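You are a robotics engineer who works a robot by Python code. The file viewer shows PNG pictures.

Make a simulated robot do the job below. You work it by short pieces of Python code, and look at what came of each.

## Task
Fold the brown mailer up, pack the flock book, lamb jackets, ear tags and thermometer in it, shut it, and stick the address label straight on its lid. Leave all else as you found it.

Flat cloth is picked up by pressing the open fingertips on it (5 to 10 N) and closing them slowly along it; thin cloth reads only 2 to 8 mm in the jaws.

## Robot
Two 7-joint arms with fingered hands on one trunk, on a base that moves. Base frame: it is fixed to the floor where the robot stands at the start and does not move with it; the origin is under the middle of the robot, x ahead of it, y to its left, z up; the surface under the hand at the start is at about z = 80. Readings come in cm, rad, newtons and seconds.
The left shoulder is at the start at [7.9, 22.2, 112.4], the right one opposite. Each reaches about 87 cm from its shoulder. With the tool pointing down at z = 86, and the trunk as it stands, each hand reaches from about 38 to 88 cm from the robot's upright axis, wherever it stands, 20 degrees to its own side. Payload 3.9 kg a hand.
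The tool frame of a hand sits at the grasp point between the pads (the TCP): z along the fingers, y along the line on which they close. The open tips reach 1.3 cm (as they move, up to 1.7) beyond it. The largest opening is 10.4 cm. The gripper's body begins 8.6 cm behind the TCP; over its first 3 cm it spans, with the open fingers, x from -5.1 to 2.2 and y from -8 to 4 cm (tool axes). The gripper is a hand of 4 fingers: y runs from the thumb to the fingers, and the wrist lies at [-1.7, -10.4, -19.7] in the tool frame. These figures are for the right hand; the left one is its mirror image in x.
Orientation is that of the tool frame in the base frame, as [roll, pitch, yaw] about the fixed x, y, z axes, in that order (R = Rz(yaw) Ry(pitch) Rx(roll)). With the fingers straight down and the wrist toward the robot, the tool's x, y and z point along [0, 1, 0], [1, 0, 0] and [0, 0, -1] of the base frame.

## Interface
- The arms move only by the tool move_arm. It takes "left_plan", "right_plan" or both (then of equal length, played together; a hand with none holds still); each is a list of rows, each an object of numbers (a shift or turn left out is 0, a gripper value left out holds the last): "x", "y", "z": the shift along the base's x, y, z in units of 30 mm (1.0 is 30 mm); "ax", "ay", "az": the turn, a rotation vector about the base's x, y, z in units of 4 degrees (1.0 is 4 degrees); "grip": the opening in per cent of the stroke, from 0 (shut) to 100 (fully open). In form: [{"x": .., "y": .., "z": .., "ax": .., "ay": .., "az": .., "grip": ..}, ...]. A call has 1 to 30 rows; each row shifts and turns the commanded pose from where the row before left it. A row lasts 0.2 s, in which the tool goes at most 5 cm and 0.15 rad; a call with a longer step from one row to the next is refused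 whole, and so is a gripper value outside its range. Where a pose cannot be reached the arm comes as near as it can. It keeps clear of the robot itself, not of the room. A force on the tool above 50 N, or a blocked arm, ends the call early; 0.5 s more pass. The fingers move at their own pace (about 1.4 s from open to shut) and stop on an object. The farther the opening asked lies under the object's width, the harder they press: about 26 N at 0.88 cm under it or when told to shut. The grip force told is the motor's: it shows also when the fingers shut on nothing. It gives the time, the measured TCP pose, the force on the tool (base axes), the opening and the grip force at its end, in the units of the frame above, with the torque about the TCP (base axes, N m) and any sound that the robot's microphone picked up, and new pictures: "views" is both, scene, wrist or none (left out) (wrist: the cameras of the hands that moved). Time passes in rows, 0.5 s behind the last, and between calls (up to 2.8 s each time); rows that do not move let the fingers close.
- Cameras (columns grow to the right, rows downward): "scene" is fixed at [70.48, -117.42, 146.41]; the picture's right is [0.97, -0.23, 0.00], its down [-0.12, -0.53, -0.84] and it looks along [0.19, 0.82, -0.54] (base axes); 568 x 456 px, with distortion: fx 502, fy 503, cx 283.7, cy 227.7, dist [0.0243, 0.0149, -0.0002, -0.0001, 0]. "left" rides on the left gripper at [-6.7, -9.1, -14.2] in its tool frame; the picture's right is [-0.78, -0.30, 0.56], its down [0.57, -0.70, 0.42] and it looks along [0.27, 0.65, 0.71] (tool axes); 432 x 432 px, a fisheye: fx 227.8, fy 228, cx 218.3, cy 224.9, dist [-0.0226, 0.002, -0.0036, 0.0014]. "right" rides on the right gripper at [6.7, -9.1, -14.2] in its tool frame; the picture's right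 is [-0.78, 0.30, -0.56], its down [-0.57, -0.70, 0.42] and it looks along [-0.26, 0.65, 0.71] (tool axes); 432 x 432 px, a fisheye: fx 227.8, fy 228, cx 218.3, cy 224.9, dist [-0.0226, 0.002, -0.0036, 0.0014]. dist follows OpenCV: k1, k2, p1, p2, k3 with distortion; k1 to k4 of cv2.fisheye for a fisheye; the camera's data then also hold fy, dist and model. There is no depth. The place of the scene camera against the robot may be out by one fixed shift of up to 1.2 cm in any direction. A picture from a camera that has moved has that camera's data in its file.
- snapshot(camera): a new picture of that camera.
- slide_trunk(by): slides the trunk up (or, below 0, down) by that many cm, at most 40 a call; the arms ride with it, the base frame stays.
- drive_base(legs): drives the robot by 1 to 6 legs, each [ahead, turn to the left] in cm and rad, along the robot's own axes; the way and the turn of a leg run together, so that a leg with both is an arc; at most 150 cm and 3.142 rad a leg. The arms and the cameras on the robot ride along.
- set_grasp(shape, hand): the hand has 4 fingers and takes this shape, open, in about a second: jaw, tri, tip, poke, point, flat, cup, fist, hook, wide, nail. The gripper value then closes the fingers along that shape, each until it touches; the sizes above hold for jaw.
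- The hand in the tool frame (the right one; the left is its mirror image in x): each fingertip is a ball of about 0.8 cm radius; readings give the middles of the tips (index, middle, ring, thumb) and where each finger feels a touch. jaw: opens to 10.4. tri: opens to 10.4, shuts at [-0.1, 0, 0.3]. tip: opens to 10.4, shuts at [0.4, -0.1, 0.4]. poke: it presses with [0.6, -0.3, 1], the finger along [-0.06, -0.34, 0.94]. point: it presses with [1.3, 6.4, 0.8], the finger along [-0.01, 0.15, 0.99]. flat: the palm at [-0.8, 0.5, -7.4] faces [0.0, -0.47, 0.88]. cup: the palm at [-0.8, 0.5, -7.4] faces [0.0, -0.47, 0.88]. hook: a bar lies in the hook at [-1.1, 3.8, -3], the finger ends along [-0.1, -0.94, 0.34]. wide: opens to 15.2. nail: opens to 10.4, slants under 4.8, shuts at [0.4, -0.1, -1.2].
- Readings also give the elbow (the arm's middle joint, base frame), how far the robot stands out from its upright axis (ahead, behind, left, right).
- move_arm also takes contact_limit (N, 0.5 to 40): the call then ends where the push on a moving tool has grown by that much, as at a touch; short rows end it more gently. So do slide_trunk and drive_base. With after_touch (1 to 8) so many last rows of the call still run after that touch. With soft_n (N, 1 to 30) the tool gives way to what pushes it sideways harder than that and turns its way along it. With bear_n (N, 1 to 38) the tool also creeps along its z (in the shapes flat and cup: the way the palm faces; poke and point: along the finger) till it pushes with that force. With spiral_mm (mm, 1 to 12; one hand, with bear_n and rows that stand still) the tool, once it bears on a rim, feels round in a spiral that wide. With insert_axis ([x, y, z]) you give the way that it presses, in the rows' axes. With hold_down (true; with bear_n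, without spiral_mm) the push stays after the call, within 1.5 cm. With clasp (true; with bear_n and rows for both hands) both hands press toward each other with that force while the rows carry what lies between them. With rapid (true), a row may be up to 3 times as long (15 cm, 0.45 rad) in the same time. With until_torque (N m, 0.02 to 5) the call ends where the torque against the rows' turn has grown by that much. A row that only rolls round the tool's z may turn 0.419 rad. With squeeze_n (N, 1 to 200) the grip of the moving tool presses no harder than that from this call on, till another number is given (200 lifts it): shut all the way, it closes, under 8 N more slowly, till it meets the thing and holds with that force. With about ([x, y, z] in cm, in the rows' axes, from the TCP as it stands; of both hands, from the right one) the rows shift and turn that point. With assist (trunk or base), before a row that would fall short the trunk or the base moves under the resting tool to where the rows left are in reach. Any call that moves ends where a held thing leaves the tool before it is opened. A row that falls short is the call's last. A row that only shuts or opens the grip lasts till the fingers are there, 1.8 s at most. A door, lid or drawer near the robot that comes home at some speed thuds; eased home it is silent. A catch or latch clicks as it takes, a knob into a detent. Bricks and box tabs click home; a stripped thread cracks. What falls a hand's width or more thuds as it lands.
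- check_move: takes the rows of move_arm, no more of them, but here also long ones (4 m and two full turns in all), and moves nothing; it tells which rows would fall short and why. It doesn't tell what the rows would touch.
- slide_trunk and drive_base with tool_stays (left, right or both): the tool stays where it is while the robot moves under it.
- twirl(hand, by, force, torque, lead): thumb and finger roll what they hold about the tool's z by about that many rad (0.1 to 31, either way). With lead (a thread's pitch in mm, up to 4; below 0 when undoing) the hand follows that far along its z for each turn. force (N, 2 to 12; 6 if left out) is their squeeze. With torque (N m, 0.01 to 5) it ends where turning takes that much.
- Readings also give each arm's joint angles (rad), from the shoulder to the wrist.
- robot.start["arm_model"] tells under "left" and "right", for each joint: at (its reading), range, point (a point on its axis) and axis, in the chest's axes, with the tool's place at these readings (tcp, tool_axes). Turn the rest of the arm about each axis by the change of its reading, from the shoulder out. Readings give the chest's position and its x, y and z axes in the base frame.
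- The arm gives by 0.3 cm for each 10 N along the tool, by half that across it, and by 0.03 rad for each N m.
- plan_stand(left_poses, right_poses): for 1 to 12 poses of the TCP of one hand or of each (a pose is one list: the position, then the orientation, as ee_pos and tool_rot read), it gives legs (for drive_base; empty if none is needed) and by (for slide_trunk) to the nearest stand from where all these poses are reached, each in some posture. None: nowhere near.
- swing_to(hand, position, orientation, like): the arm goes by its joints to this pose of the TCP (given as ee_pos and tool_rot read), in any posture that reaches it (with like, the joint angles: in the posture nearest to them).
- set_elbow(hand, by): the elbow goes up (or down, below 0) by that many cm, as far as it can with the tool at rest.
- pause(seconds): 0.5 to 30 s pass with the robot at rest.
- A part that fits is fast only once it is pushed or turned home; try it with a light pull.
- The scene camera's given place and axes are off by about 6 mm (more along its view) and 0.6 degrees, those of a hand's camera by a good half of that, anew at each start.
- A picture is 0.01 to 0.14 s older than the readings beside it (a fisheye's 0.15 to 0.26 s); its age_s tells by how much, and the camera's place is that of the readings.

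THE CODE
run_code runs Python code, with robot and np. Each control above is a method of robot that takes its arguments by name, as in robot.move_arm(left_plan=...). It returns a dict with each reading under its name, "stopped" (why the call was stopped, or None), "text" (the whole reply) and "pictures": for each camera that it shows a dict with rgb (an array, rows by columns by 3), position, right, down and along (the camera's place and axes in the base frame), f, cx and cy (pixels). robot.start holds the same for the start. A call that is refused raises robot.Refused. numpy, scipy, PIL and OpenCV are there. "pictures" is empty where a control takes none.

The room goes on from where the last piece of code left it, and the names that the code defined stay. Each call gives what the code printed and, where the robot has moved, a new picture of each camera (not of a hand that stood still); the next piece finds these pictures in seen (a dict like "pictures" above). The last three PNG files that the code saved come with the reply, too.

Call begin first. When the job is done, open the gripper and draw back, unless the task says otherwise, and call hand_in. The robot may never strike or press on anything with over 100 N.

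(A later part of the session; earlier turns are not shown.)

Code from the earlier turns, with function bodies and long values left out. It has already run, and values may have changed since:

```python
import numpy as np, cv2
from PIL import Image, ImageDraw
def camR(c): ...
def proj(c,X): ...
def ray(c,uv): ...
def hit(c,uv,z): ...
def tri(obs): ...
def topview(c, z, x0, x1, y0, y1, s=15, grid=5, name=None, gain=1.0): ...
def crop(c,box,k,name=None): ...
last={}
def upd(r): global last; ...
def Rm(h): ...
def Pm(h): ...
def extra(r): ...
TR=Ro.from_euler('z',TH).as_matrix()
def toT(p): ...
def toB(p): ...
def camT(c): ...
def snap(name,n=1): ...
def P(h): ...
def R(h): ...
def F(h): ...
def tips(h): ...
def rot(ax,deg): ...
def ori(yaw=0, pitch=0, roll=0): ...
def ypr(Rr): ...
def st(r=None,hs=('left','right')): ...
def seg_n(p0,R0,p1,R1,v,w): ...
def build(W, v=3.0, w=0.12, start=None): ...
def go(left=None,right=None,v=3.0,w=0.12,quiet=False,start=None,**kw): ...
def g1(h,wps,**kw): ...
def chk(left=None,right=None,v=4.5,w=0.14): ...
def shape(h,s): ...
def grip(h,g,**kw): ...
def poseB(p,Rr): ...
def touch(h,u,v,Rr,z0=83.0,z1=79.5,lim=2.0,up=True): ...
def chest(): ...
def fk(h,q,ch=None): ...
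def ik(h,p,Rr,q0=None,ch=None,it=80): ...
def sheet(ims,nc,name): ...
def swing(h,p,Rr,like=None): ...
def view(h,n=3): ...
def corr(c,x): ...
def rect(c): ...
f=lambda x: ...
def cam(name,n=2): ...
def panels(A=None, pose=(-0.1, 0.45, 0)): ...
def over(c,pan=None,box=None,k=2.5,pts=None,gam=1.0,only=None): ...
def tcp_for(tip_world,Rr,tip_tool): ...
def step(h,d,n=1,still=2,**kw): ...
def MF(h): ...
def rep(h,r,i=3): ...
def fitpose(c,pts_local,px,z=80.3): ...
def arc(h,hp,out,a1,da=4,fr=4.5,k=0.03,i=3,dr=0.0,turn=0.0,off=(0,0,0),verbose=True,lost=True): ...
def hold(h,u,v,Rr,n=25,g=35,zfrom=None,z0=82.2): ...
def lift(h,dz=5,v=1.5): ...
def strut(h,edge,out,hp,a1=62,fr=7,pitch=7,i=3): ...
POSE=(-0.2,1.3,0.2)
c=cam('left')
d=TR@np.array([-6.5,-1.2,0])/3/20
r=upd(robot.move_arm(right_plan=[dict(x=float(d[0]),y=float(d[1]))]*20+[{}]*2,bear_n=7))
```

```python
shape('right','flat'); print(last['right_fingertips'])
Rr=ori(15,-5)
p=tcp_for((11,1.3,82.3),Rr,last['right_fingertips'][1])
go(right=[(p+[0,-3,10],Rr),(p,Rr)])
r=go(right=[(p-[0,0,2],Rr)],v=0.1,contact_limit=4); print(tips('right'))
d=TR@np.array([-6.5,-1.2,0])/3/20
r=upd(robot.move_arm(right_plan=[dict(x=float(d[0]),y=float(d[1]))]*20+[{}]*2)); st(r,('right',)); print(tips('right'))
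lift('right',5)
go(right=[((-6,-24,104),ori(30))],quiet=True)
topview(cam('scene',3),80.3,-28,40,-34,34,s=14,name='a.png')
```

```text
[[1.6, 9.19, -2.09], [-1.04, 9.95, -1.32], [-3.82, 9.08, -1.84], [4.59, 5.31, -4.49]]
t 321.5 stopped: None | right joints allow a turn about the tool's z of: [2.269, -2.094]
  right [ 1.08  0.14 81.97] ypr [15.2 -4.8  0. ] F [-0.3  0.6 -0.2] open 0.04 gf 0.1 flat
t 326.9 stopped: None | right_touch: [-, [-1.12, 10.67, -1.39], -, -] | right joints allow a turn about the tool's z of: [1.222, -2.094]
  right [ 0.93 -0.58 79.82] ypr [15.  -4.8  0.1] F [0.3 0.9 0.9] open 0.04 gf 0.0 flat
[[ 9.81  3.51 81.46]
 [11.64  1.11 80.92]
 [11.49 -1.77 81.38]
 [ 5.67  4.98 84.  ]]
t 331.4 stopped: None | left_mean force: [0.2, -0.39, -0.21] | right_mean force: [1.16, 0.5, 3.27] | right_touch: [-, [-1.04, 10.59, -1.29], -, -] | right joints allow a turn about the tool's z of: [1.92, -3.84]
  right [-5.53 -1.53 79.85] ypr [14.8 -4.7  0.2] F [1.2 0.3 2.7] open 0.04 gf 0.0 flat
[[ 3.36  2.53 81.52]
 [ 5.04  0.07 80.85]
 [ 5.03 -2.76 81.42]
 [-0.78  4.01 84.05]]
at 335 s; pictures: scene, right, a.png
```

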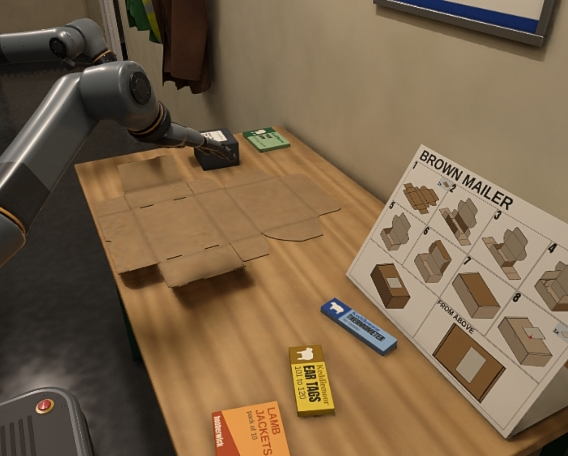

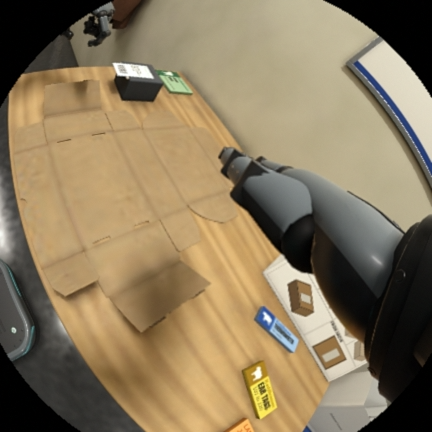

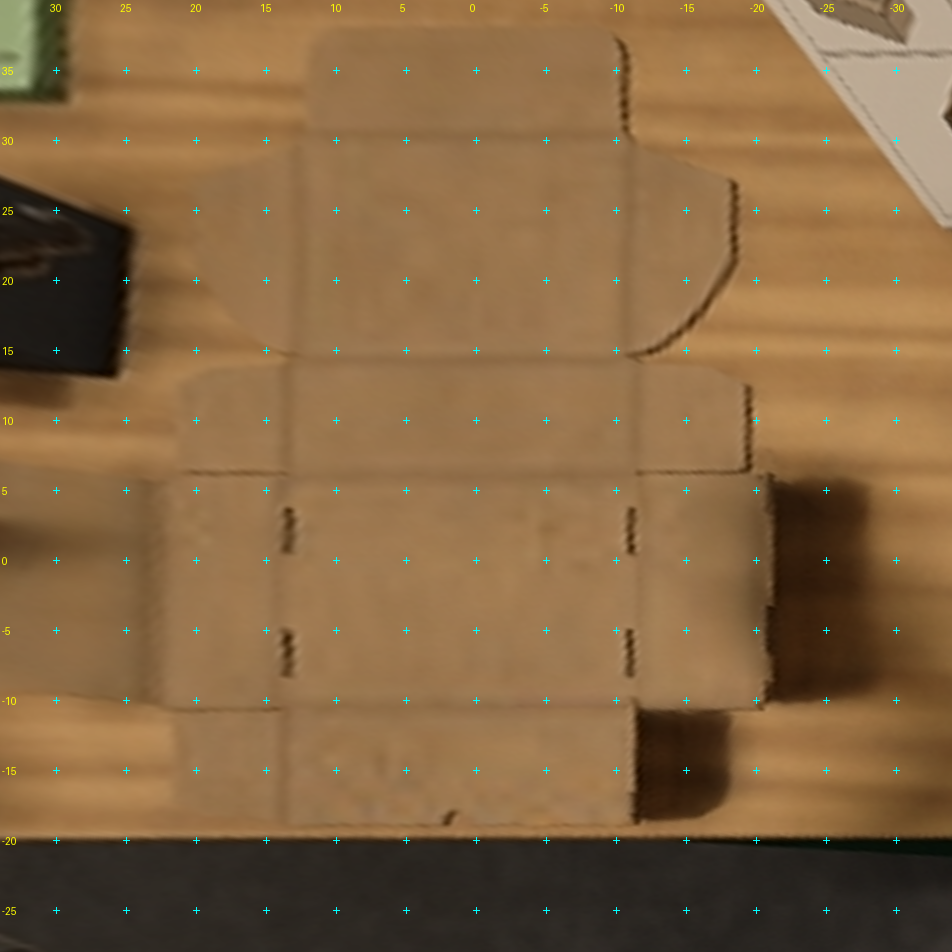

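```python
Rr=ori(10,-15)
p=tcp_for((9,1.3,82.3),Rr,last['right_fingertips'][1])
go(right=[(p+[0,-3,10],Rr),(p,Rr)],quiet=True)
r=go(right=[(p-[0,0,3],Rr)],v=0.1,contact_limit=7); print(tips('right'),last['right_fingertips'])
for k in range(3):
    r=step('right',(-1.5,-0.2,0),5,2); rep('right',r,1)
c=cam('right',2)
topview(c,80.3,-28,40,-34,34,s=14,name='a.png')
```

```text
t 344.1 stopped: stopped in row 23 (right hand): the force on the tool changed by as much as was asked; the commanded pose now lies on the row's line, as far along as the tool got | right_touch: [-, [-1.13, 10.7, -1.39], -, -] | right joints allow a turn about the tool's z of: [1.92, -2.094] | stopped in row 23 (right hand): the force on the tool changed by as much as was asked; the commanded pose now lies on the row's line, as far along as the tool got
  right [-1.74  0.79 81.59] ypr [  9.9 -13.8  -0.1] F [ 0.9 -0.8  3.9] open 0.04 gf 0.0 flat
[[ 7.6   4.1  81.7 ]
 [ 9.07  1.56 80.96]
 [ 8.79 -1.31 81.6 ]
 [ 4.04  6.02 84.77]] [[1.66, 9.47, -2.44], [-1.1, 10.62, -1.96], [-3.88, 9.73, -2.39], [4.16, 5.65, -4.66]]
[-3.03  0.6  81.48] tip [ 7.78  1.46 80.85] MF [1.32 0.19 3.19] touch [None, [-1.1, 10.74, -1.42], None, None]  
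[-4.72  0.08 81.55] tip [ 5.92  0.9  80.85] MF [ 1.52 -0.11  4.06] touch [None, [-1.09, 10.7, -1.4], None, None]  
[-6.1   0.03 81.59] tip [ 4.67  0.89 80.85] MF [1.26 0.01 4.34] touch [None, [-1.06, 10.7, -1.4], None, None]
at 349 s; pictures: scene, right, a.png
```

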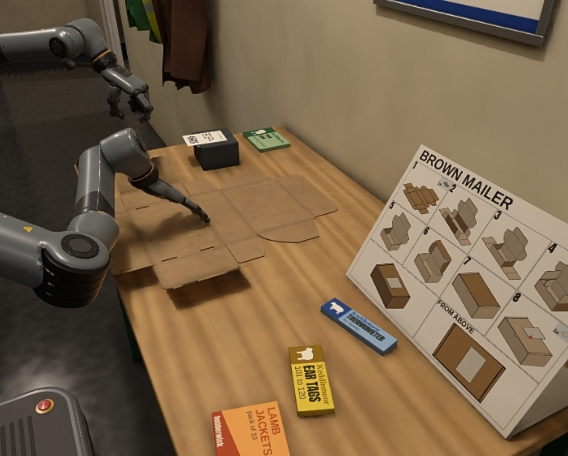

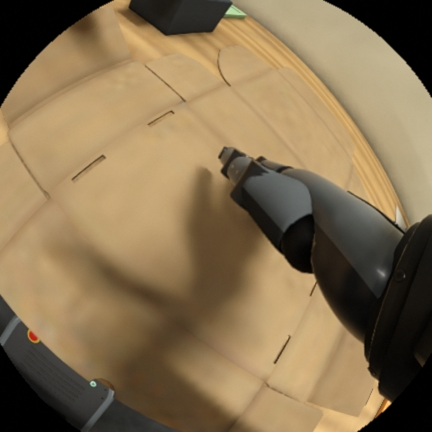

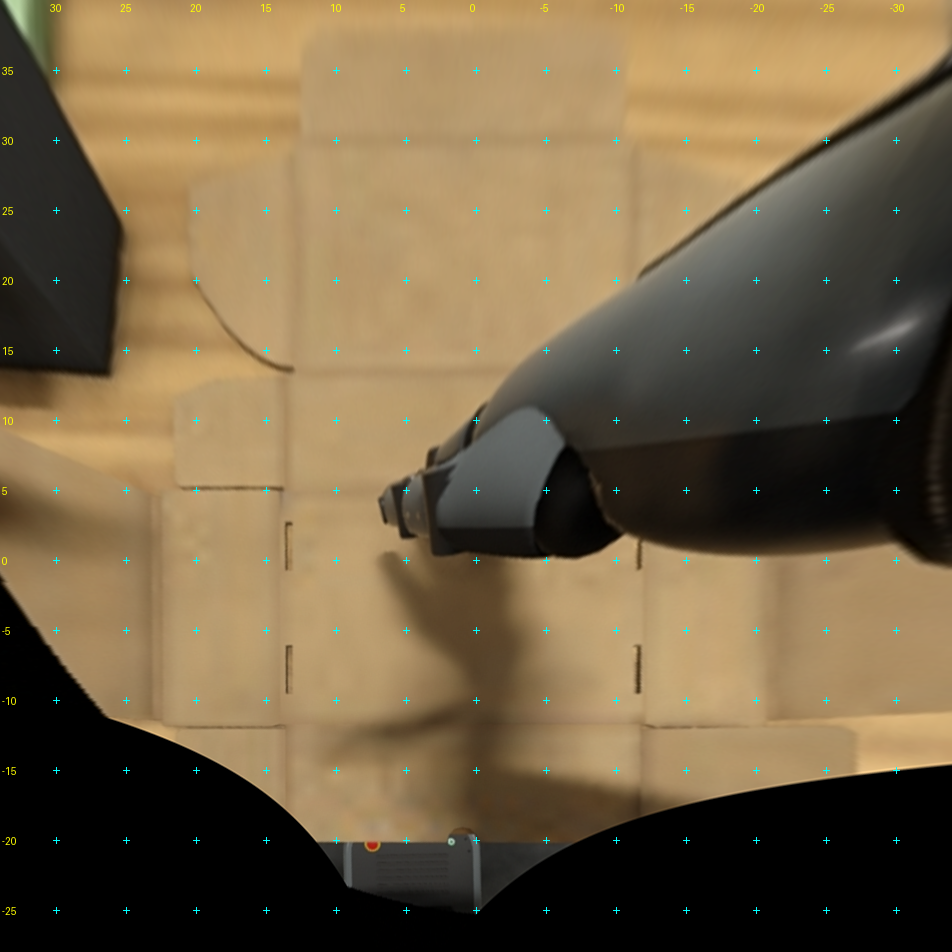

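```python
lift('right',6)
shape('right','nail'); grip('right',45)
go(right=[((-8,-22,96),ori(135,10))])
c1=cam('right')
go(left=[((-10,24,96),ori(-135,10))])
c2=cam('left')
def sideview(c,v,u0,u1,z0,z1,s=8):
    us=u0+(np.arange(int((u1-u0)*s))+.5)/s; zs=z1-(np.arange(int((z1-z0)*s))+.5)/s
    Z,U=np.meshgrid(zs,us,indexing='ij'); uv=proj(c,np.stack([U,np.full_like(U,v),Z],-1)).astype(np.float32)
    im=Image.fromarray(cv2.remap(c['rgb'],uv[...,0],uv[...,1],cv2.INTER_CUBIC)); im=Image.fromarray((255*(np.array(im)/255.)**0.6).astype(np.uint8)); dr=ImageDraw.Draw(im)
    g=10 if s<12 else 5 if s<25 else 2
    for u in np.arange(np.ceil(u0/g)*g,u1,g):
        dr.text(((u-u0)*s-6,2),'%g'%u,fill=(255,255,0))
        for z in np.arange(np.ceil(z0/g)*g,z1,g): dr.ellipse([(u-u0)*s-1,(z1-z)*s-1,(u-u0)*s+1,(z1-z)*s+1],fill=(0,255,255))
    for z in np.arange(np.ceil(z0/g)*g,z1,g): dr.text((2,(z1-z)*s-5),'%g'%z,fill=(255,255,0))
    return im
sheet([sideview(c1,0,-80,0,30,120),sideview(c2,0,-80,0,30,120)],2,'a.png')
print(toT([*last['robot x, y, heading'][:2],0]))
```

```text
t 357.6 stopped: None | right joints allow a turn about the tool's z of: [4.363, -1.571]
  right [ -8.14 -21.92  96.02] ypr [134.9  10.   -0.3] F [ 0.1 -0.   0.4] open 4.78 gf 0.1 nail
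t 361.6 stopped: None | left joints allow a turn about the tool's z of: [1.571, -4.363]
  left [-10.38  23.92  96.15] ypr [-135.    10.2    0. ] F [0.3 1.2 0.9] open 4.65 gf 0.1 nail
[-57.91   0.14   0.  ]
at 362 s; pictures: scene, right, left, a.png
```

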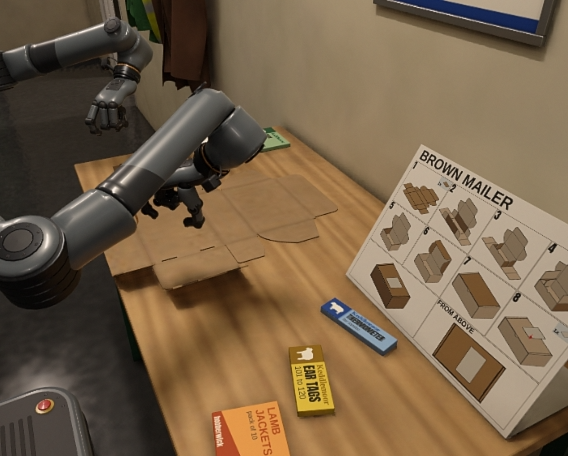

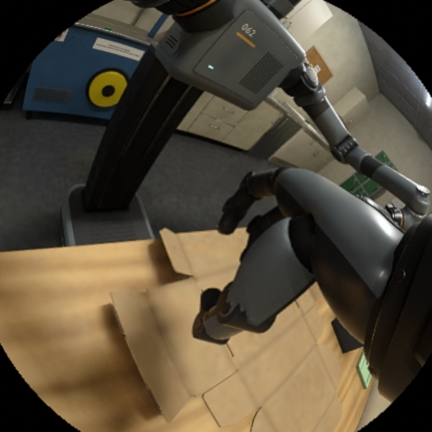

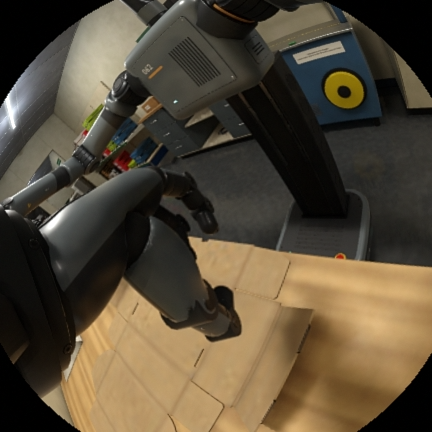

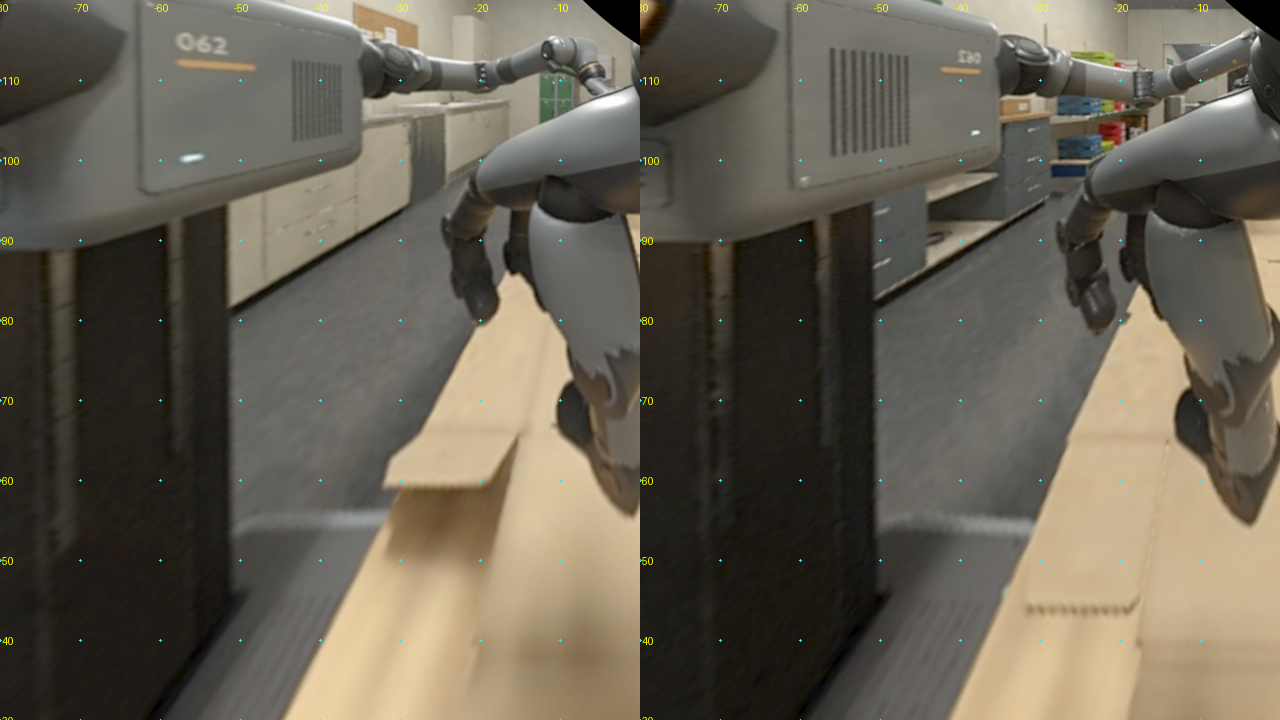

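```python
go(left=[((-10,22,98),ori(-60,0))],right=[((-8,-18,98),ori(30,0))],quiet=True)
def chs(du=0,dv=0,dz=0):
    c,C=chest(); return c+[du,dv,dz],C
def test(h,poses,ch=None,q0=None):
    q=q0
    for p,Rr in poses:
        q,e1,e2=ik(h,p,Rr,q0=q,ch=ch); pts=fk(h,q,ch)[2]
        print(h,np.array(p),ypr(Rr).round(0),'err %.1f %.1f'%(e1,e2),'q',q,'elbow',pts[3].round(0),'wrist',pts[5].round(0))
ch=chs(22)
test('right',[((35.8,-2,80),ori(0,-7)),((26,-2,88),ori(0,-7)),((35.8,-2,80),ori(20,-7))],ch)
test('left',[((17,6,81.6),ori(-80)),((-8,6,81.6),ori(-90)),((-8,6,81.6),ori(-120))],ch)
def lidpath(b,l,t,s=6):
    a1=np.radians(b);a2=np.radians(b+l);a3=np.radians(b+l+t)
    return np.array([4.9+8.2*np.cos(a1)+16.1*np.cos(a2)+s*np.cos(a3),0,80.3+8.2*np.sin(a1)+16.1*np.sin(a2)+s*np.sin(a3)])
for du in (22,10):
  test('right',[(lidpath(b,11,85)+[0,-2,0],ori(0,p)) for b,p in[(0,0),(30,25),(60,45),(90,70),(113,90)]],chs(du))
```

```text
right [35.8 -2.  80. ] [ 0. -7.  0.] err 0.0 0.0 q [ 1.16  0.46 -1.2   1.17  0.81 -1.15  1.06] elbow [  1. -26. 103.] wrist [ 28.  -4. 101.]
right [26 -2 88] [ 0. -7.  0.] err 0.0 0.0 q [ 1.33  0.81 -1.36  1.79  0.96 -1.29  1.38] elbow [ -0. -34. 111.] wrist [ 18.  -4. 109.]
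right [35.8 -2.  80. ] [20. -7.  0.] err 0.0 0.0 q [ 1.19  0.52 -1.23  1.18  1.01 -0.99  0.66] elbow [  1. -27. 105.] wrist [ 29.  -6. 101.]
left [17.   6.  81.6] [-80.  -0.   0.] err 0.0 0.0 q [ 0.85  0.91 -0.95  1.9   1.47 -1.02 -0.43] elbow [ -8.  41. 102.] wrist [ 17.  17. 101.]
left [-8.   6.  81.6] [-90.  -0.   0.] err 8.5 11.8 q [ 0.03  0.95 -0.64  2.49  1.02 -1.3  -0.37] elbow [-27.  45.  93.] wrist [-3. 19. 96.]
left [-8.   6.  81.6] [-120.   -0.    0.] err 2.0 3.0 q [ 0.48  1.06 -0.83  2.49  1.51 -1.27 -0.77] elbow [-17.  46.  99.] wrist [  0.  15. 100.]
right [28.28 -2.   89.34] [ 0. -0.  0.] err 0.0 0.0 q [ 1.27  0.8  -1.3   1.78  0.8  -1.29  1.39] elbow [ -0. -34. 110.] wrist [ 18.  -4. 109.]
right [20.63 -2.   99.82] [ 0. 25.  0.] err 0.0 0.0 q [ 1.22  0.96 -1.27  2.28  0.33 -1.55  1.63] elbow [ -3. -38. 110.] wrist [  3.  -4. 113.]
right [  8.76  -2.   105.06] [ 0. 45.  0.] err 0.0 0.0 q [ 0.09 -0.01 -0.96  2.42 -0.99 -1.4   0.59] elbow [-24. -19.  83.] wrist [-13.  -4. 112.]
right [ -4.14  -2.   103.68] [ 0. 70.  0.] err 0.0 0.0 q [-0.15  0.52 -1.34  2.48 -1.8  -1.25  1.27] elbow [-32. -34.  85.] wrist [-26.  -4. 101.]
code30:17: UserWarning: Gimbal lock detected. Setting third angle to zero since it is not possible to uniquely determine all angles.
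  test('right',[(lidpath(b,11,85)+[0,-2,0],ori(0,p)) for b,p in[(0,0),(30,25),(60,45),(90,70),(113,90)]],chs(du))
right [-12.55  -2.    98.29] [ 0. 90.  0.] err 0.0 0.0 q [-0.08  0.68 -1.5   2.21 -2.25 -1.56  1.64] elbow [-30. -38.  87.] wrist [-32.  -4.  88.]
right [28.28 -2.   89.34] [ 0. -0.  0.] err 0.0 0.0 q [ 1.31  0.48 -1.17  1.12  0.83 -1.15  1.02] elbow [-10. -25. 108.] wrist [ 18.  -4. 109.]
right [20.63 -2.   99.82] [ 0. 25.  0.] err 0.0 0.0 q [ 1.19  0.8  -1.16  1.84  0.34 -1.31  1.42] elbow [-13. -34. 108.] wrist [  3.  -4. 113.]
right [  8.76  -2.   105.06] [ 0. 45.  0.] err 0.0 0.0 q [ 0.59  0.43 -0.8   2.2  -0.49 -1.48  1.01] elbow [-21. -30.  91.] wrist [-13.  -4. 112.]
right [ -4.14  -2.   103.68] [ 0. 70.  0.] err 0.0 0.0 q [-0.03  0.38 -0.98  2.33 -1.48 -1.04  1.26] elbow [-39. -31.  84.] wrist [-26.  -4. 101.]
right [-12.55  -2.    98.29] [ 0. 90.  0.] err 0.0 0.0 q [ 0.04  0.66 -1.23  2.15 -1.99 -1.4   1.76] elbow [-38. -38.  87.] wrist [-32.  -4.  88.]
at 365 s; pictures: scene, right, left
```

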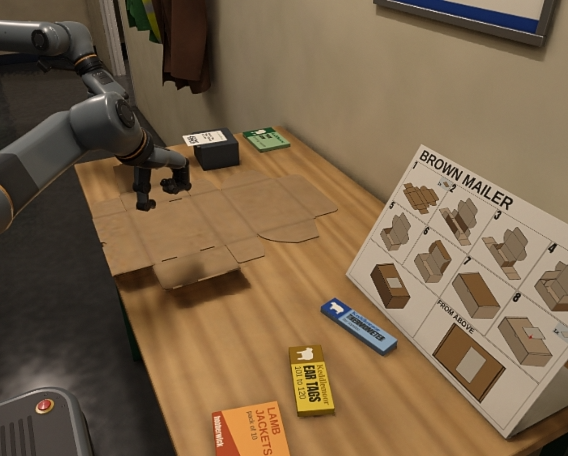

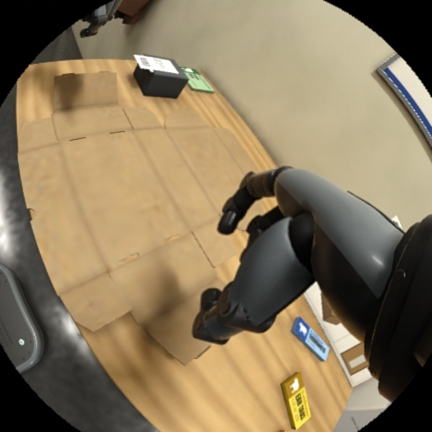

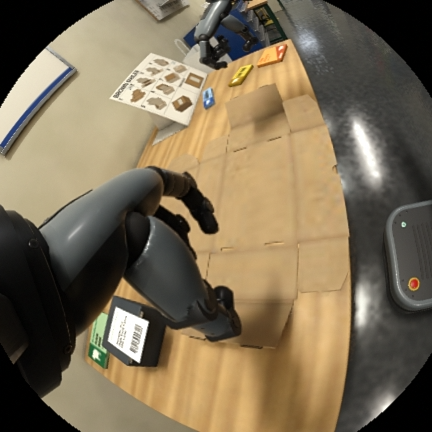

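```python
go(left=[((-8,18,99),ori(-75,0))],right=[((-4,-14,99),ori(10,0))],quiet=True)
shape('left','jaw')
r=upd(robot.drive_base(legs=[[20,0]])); st(r); print(toT([*last['robot x, y, heading'][:2],0]),last['robot x, y, heading'])
go(right=[((33,-4,90),ori(8,-7))])
go(left=[((8,1.5,88),ori(-80),60)])
hold('left',8,1.5,ori(-80),30,g=60)
c=cam('right')
sheet([topview(c,80.3,0,45,-22,22,s=18),over(c,None,None,1.7)],2,'a.png')
```

```text
t 370.0 stopped: None | 
  left [11.99 18.45 98.79] ypr [-74.9  -0.   -0.1] F [-0.5  0.   0.9] open 9.62 gf 0.1 jaw
  right [ 15.81 -13.54  98.96] ypr [10.3 -0.1  0. ] F [0.1 0.1 0.1] open 4.78 gf 0.0 nail
[-37.76   0.46   0.  ] [34.68, -22.87, 0.256]
t 372.1 stopped: None | right joints allow a turn about the tool's z of: [1.222, -1.222]
  right [33.19 -3.93 90.07] ypr [ 8.4 -7.   0.2] F [-0.8  1.   0. ] open 4.78 gf 0.1 nail
t 374.3 stopped: None | left joints allow a turn about the tool's z of: [1.222, -2.618]
  left [ 8.3   1.51 88.13] ypr [-79.8  -0.1   0.1] F [0.2 0.1 0.1] open 6.21 gf 0.0 jaw
  left [ 7.86  1.3  81.61] ypr [-79.8   0.5   0.6] F [-1.6  2.3 30.3] open 6.25 gf 0.1 jaw
at 377 s; pictures: scene, right, left, a.png
```

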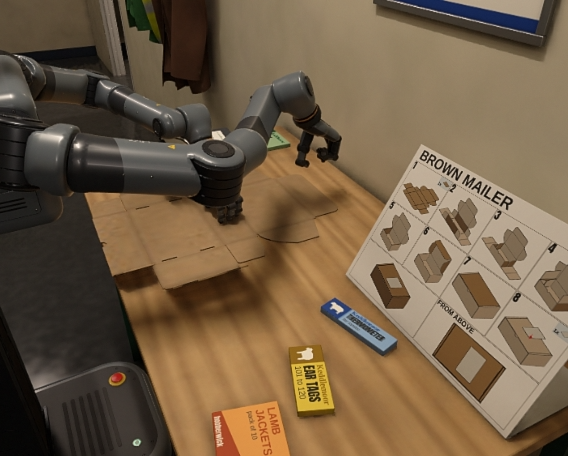

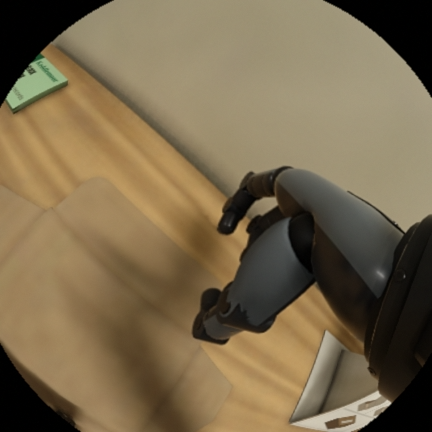

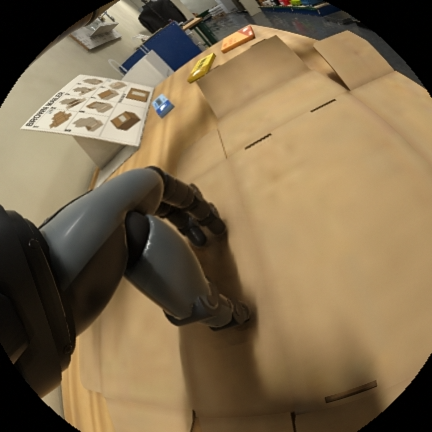

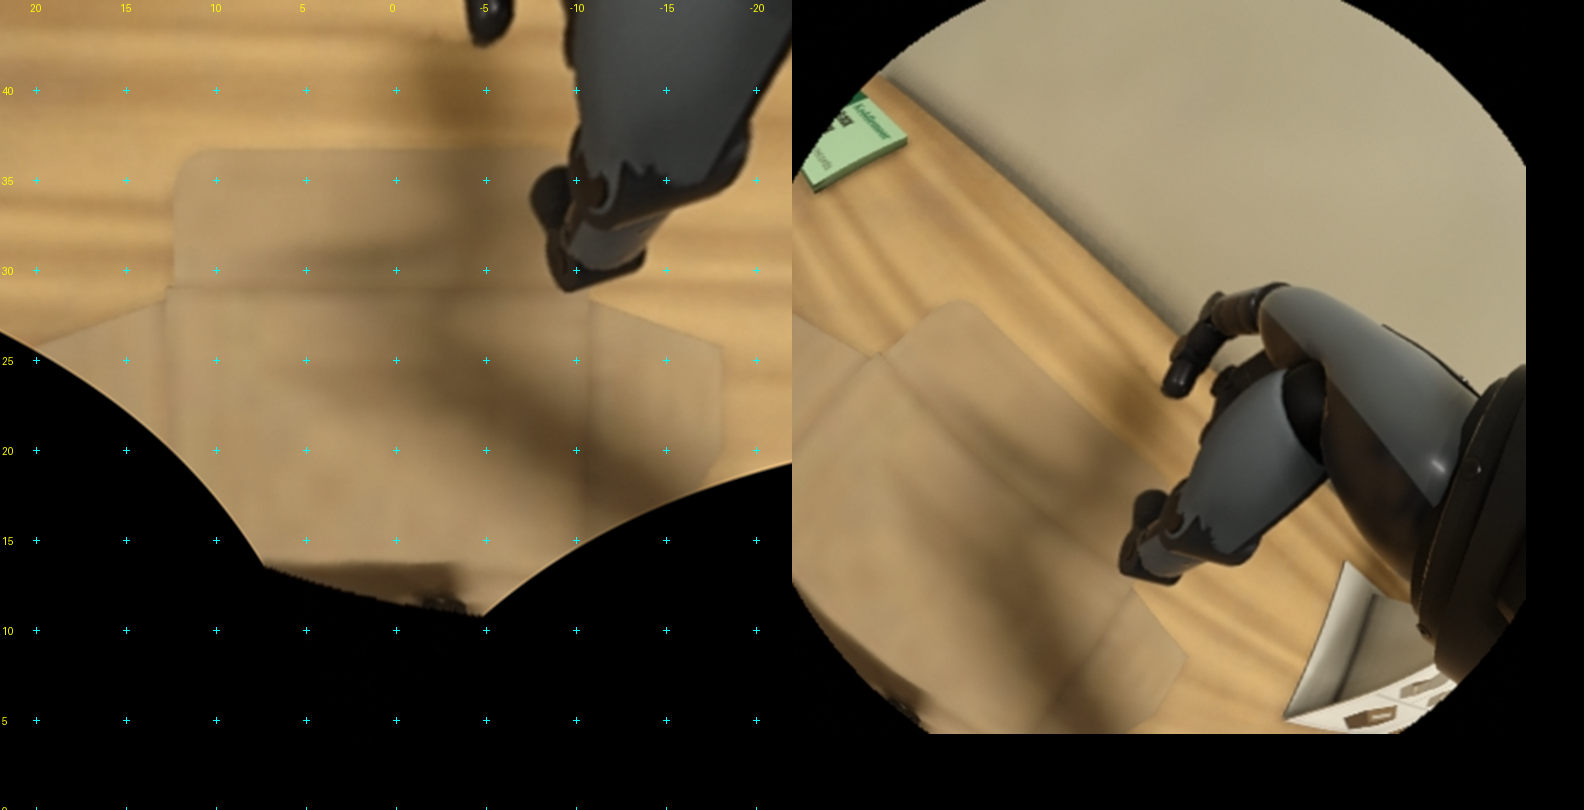

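```python
hp=(29.0,0.5,80.2); offi=(0,-0.68,0.72)
ok=strut('right',(36.8,0.5),(1,0,0),hp,a1=10,fr=6,i=0)
if ok: ok=arc('right',hp,(1,0,0),20,da=5,off=offi,fr=9,i=0,k=0.04)
if ok: ok=arc('right',hp,(1,0,0),40,da=5,off=offi,fr=10,i=0,k=0.04)
```

```text
[35.84 -0.6  80.03] tip [38.96  0.4  80.84] MF [ 0.08  0.02 -0.06] touch [[1.18, 2.76, -0.44], None, None, None] stopped in row 11 (right hand): the force on the tool changed by as much as was asked; the commanded pose now lies on the row's line, as far along as the tool got 
[34.15 -0.68 80.01] tip [37.4   0.28 80.84] MF [7.21 1.42 1.26] touch [[1.19, 2.6, -0.45], None, None, None]  
a 5 r 7.63 cp [36.61  0.09 80.63] Frad 8.7 Ftan -1.0 [ 0.35 -0.45  0.73] 
a 10 r 7.71 cp [36.67  0.15 81.34] Frad 10.7 Ftan -1.6 [ 0.34 -0.45  0.78] 
a 13 r 7.76 cp [36.34  0.04 82.08] Frad 11.2 Ftan -2.5 [ 0.39 -0.45  0.79] 
a 18 r 7.84 cp [36.45  0.13 82.82] Frad 11.3 Ftan -3.4 [ 0.46 -0.39  0.76] 
a 20 r 7.92 cp [36.46  0.05 83.01] Frad 11.0 Ftan -3.4 [ 0.36 -0.41  0.82] 
a 26 r 7.97 cp [36.3   0.11 83.62] Frad 11.9 Ftan -4.7 [ 0.41 -0.39  0.73] 
a 31 r 8.05 cp [36.18  0.12 84.44] Frad 13.7 Ftan -6.1 [ 0.37 -0.36  0.8 ] 
a 36 r 8.13 cp [35.79  0.19 85.19] Frad 15.2 Ftan -7.0 [ 0.44 -0.43  0.76] 
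a 40 r 8.21 cp [34.74  0.13 85.48] Frad -0.1 Ftan -0.1 None 
lost
at 408 s; pictures: scene, right
```

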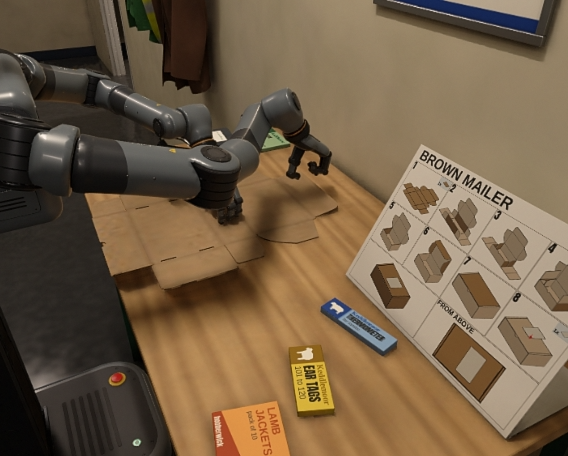

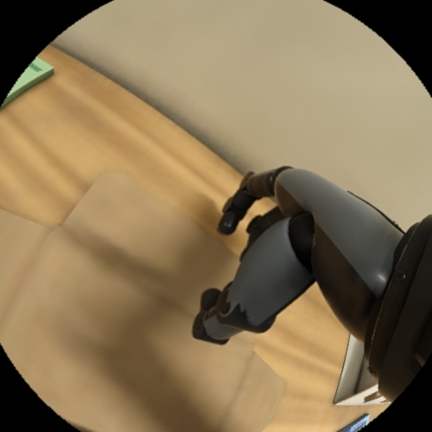

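```python
go(right=[((35,-4,90),ori(10,-7))],quiet=True)
lift('left',3)
go(left=[((14.5,3,85),ori(-88),90)],quiet=True)
c=cam('right'); s_=cam('scene')
sheet([topview(c,80.3,0,45,-22,22,s=16),topview(s_,80.3,-25,42,-32,10,s=12)],2,'a.png')
```

```text
at 411 s; pictures: scene, right, left, a.png
```

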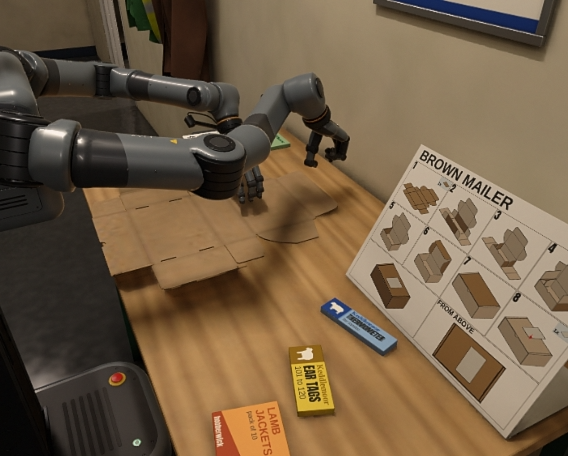

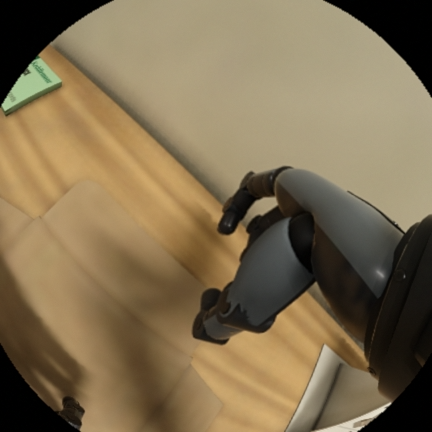

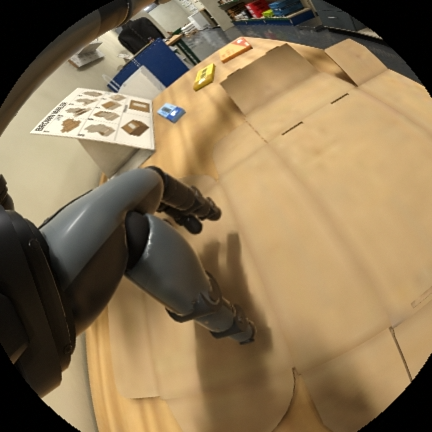

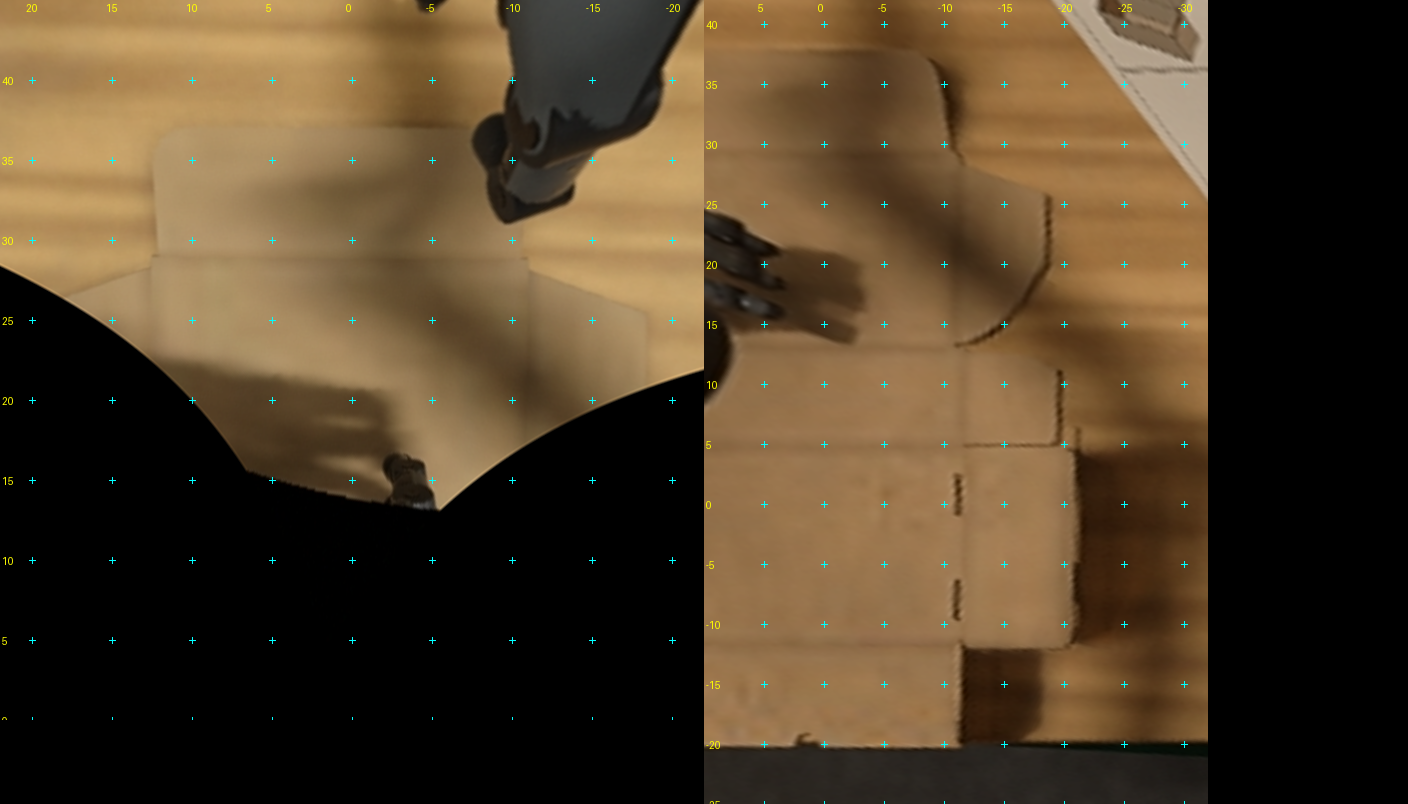

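```python
hold('left',15.5,3,ori(-88),28,g=90); print(tips('left'))
hp=(28.9,0,80.2)
Rr=ori(10,-7); tt=np.array(last['right_fingertips'][0]); p=np.array([38.4,-1,81.5])
go(right=[(tcp_for(p+[0,0,5],Rr,tt),Rr),(tcp_for(p,Rr,tt),Rr)],quiet=True)
r=go(right=[(P('right')-[0,0,1.5],Rr)],v=0.08,contact_limit=2,quiet=True); rep('right',r,0)
for k in range(12):
    r=step('right',(-0.2,0,0),1,3); rep('right',r,0)
    if MF('right')[0]>4: break
```

```text
left [15.48  2.84 81.38] ypr [-88.1   1.9   1.3] F [-3.2  6.6 29.5] open 9.27 gf 0.0 jaw
[[14.43 -2.98 81.29]
 [16.73 -2.45 81.12]
 [19.06 -2.41 81.55]
 [15.36  8.37 80.92]]
[35.61 -2.52 79.99] tip [38.54 -1.04 80.78] MF [-0.04 -0.01 -0.05] touch [None, None, None, [0.59, -2.68, -0.42]] stopped in row 11 (right hand): the force on the tool changed by as much as was asked; the commanded pose now lies on the row's line, as far along as the tool got 
[35.42 -2.63 80.05] tip [38.36 -1.15 80.84] MF [-0.17 -0.19  0.19] touch [None, None, None, [0.58, -2.68, -0.46]]  
[35.14 -2.63 79.87] tip [38.07 -1.16 80.66] MF [ 0.23 -0.08  0.53] touch [None, None, None, [0.54, -2.71, -0.36]]  
[34.95 -2.67 79.96] tip [37.88 -1.2  80.75] MF [0.25 0.52 0.71] touch [[1.03, 2.97, -0.36], None, None, None]  
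[34.6  -2.51 79.98] tip [37.53 -1.03 80.77] MF [0.13 0.17 0.33] touch None  
[34.64 -2.55 80.02] tip [37.57 -1.07 80.81] MF [-0.03 -0.27  0.1 ] touch None  
[34.47 -2.57 80.  ] tip [37.34 -1.06 80.76] MF [0.86 0.04 0.17] touch [[1.15, 2.49, -0.77], None, None, None]  
[34.44 -2.6  79.97] tip [37.39 -1.04 80.75] MF [ 2.36 -0.53  0.88] touch [[1.12, 2.61, -1.08], None, None, None]  
[34.12 -2.69 79.97] tip [36.88 -1.14 80.81] MF [3.93 0.47 1.06] touch [[0.98, 2.73, -1.49], None, None, [-0.1, -2.58, -0.47]]  
[33.89 -2.63 79.94] tip [36.68 -1.06 80.75] MF [0.71 0.28 1.42] touch [[1.12, 2.89, -1.29], [-1.06, 2.42, -2.11], None, [0.01, -2.7, -0.33]]  
[33.64 -2.72 79.99] tip [36.64 -1.18 80.76] MF [1.53 0.83 1.66] touch [[1.16, 2.91, -1.18], [-1.1, 2.51, -2.08], None, None]  
[33.45 -2.77 79.88] tip [36.51 -1.22 80.55] MF [3.89 0.04 1.76] touch [[1.17, 3.02, -1.33], [-1.06, 2.7, -2.01], None, None]  
[33.47 -2.58 79.97] tip [36.45 -0.99 80.77] MF [ 6.56 -0.18  0.95] touch [[1.11, 3.36, -1.9], [-1.17, 2.88, -2.1], None, None]
at 432 s; pictures: scene, right, left
```

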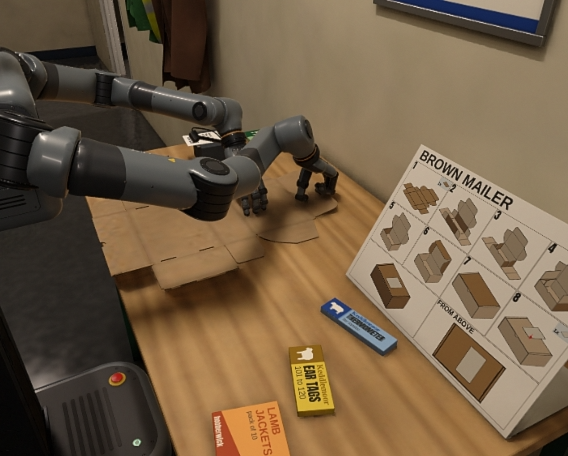

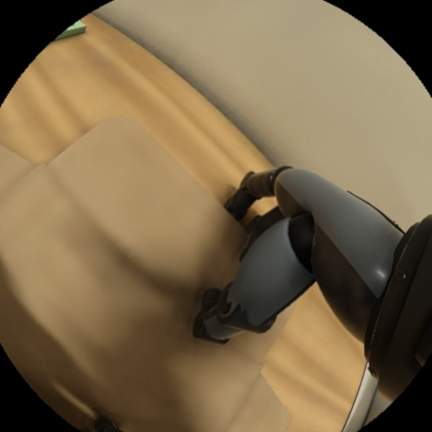

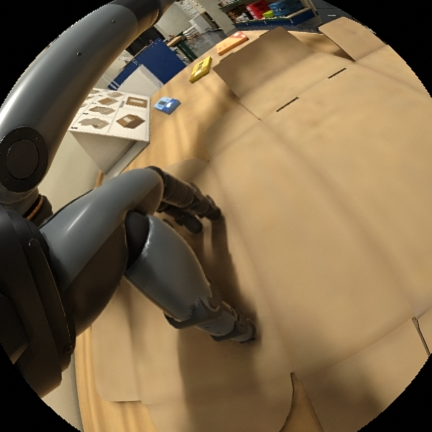

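```python
step('right',(0.15,0,0),1,2)
ok=arc('right',hp,(1,0,0),60,da=5,off=(0,0.3,-0.7),fr=3,i=0,k=0.05)
print(last.get('right_touch'))
```

```text
a 14 r 7.94 cp [36.45 -0.96 82.06] Frad 3.1 Ftan -1.4 [ 0.16  0.1  -0.6 ] 
a 19 r 7.94 cp [36.44 -1.   82.68] Frad 3.3 Ftan -2.2 [ 0.11 -0.06 -0.56] 
a 24 r 7.96 cp [36.1  -0.89 83.24] Frad 3.7 Ftan -2.8 [-0.03 -0.13 -0.36] 
a 29 r 7.99 cp [36.04 -1.19 83.91] Frad 3.2 Ftan -3.9 [ 0.05 -0.29 -0.44] 
a 34 r 8.00 cp [35.63 -1.04 84.41] Frad 2.3 Ftan -4.7 [ 0.1  -0.41 -0.35] 
a 39 r 7.97 cp [35.01 -1.17 85.15] Frad 2.6 Ftan -4.5 [ 0.09 -0.29 -0.24] 
a 44 r 7.95 cp [34.67 -1.02 85.58] Frad 2.7 Ftan -4.6 [ 0.08 -0.38 -0.21] 
a 49 r 7.93 cp [34.08 -1.15 86.06] Frad 3.0 Ftan -3.9 [ 0.05 -0.33 -0.16] 
a 54 r 7.93 cp [33.52 -1.03 86.4 ] Frad 1.9 Ftan -3.9 [ 0.07 -0.31 -0.21] 
a 59 r 7.88 cp [32.83 -1.11 86.97] Frad 1.0 Ftan -3.7 [ 0.21 -0.59 -0.13] 
a 60 r 7.78 cp [32.71 -1.16 86.92] Frad 2.5 Ftan -2.9 [ 0.11 -0.59 -0.21] 
[[1.08, 2.38, -1.44], [-1.13, 1.89, -2.09], None, None]
at 446 s; pictures: scene, right
```

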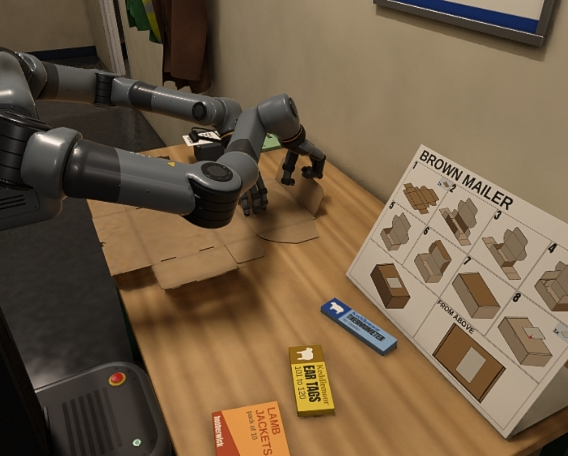

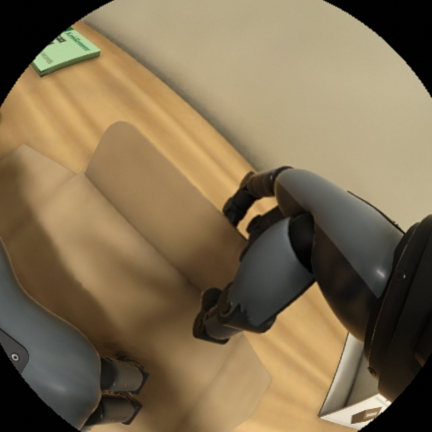

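```python
c0=cam('right'); s0=cam('scene')
go(right=[(P('right')+[2.2,0,-0.8],None),(P('right')+[4.2,0,-1.8],None)],v=0.6)
r=upd(robot.pause(seconds=1))
c=cam('right'); s_=cam('scene')
POSE=(-3.6,0.9,0)
def multi(c,key,angs,base,box,k,only,pose=None,gam=1.0):
    pan={}
    for a in angs:
        A=dict(base); A[key]=a; p=panels(A,pose or POSE)
        for n in only: pan[n+str(a)]=p[n]
    return over(c,pan,box,k,gam=gam)
sheet([multi(c0,'tuck',(60,70),{},(0,90,260,350),2.5,['tuck','lid']),multi(c,'tuck',(30,40),{},(0,90,260,350),2.5,['tuck','lid']),multi(s0,'tuck',(60,70),{},(240,150,360,260),5,['tuck','dR']),multi(s_,'tuck',(30,40),{},(240,150,360,260),5,['tuck','dR'])],2,'a.png')
```

```text
t 448.2 stopped: None | left_still pressing with: 28 | left_touch: [-, [0.62, 5.64, 1.27], -, [-0.28, -6.2, 0.96]] | right joints allow a turn about the tool's z of: [1.047, -1.047]
  right [33.5  -2.45 83.73] ypr [10.3 -7.2 -0.2] F [ 0.2 -1.3  0.3] open 4.59 gf 0.1 nail
at 449 s; pictures: scene, right, a.png
```

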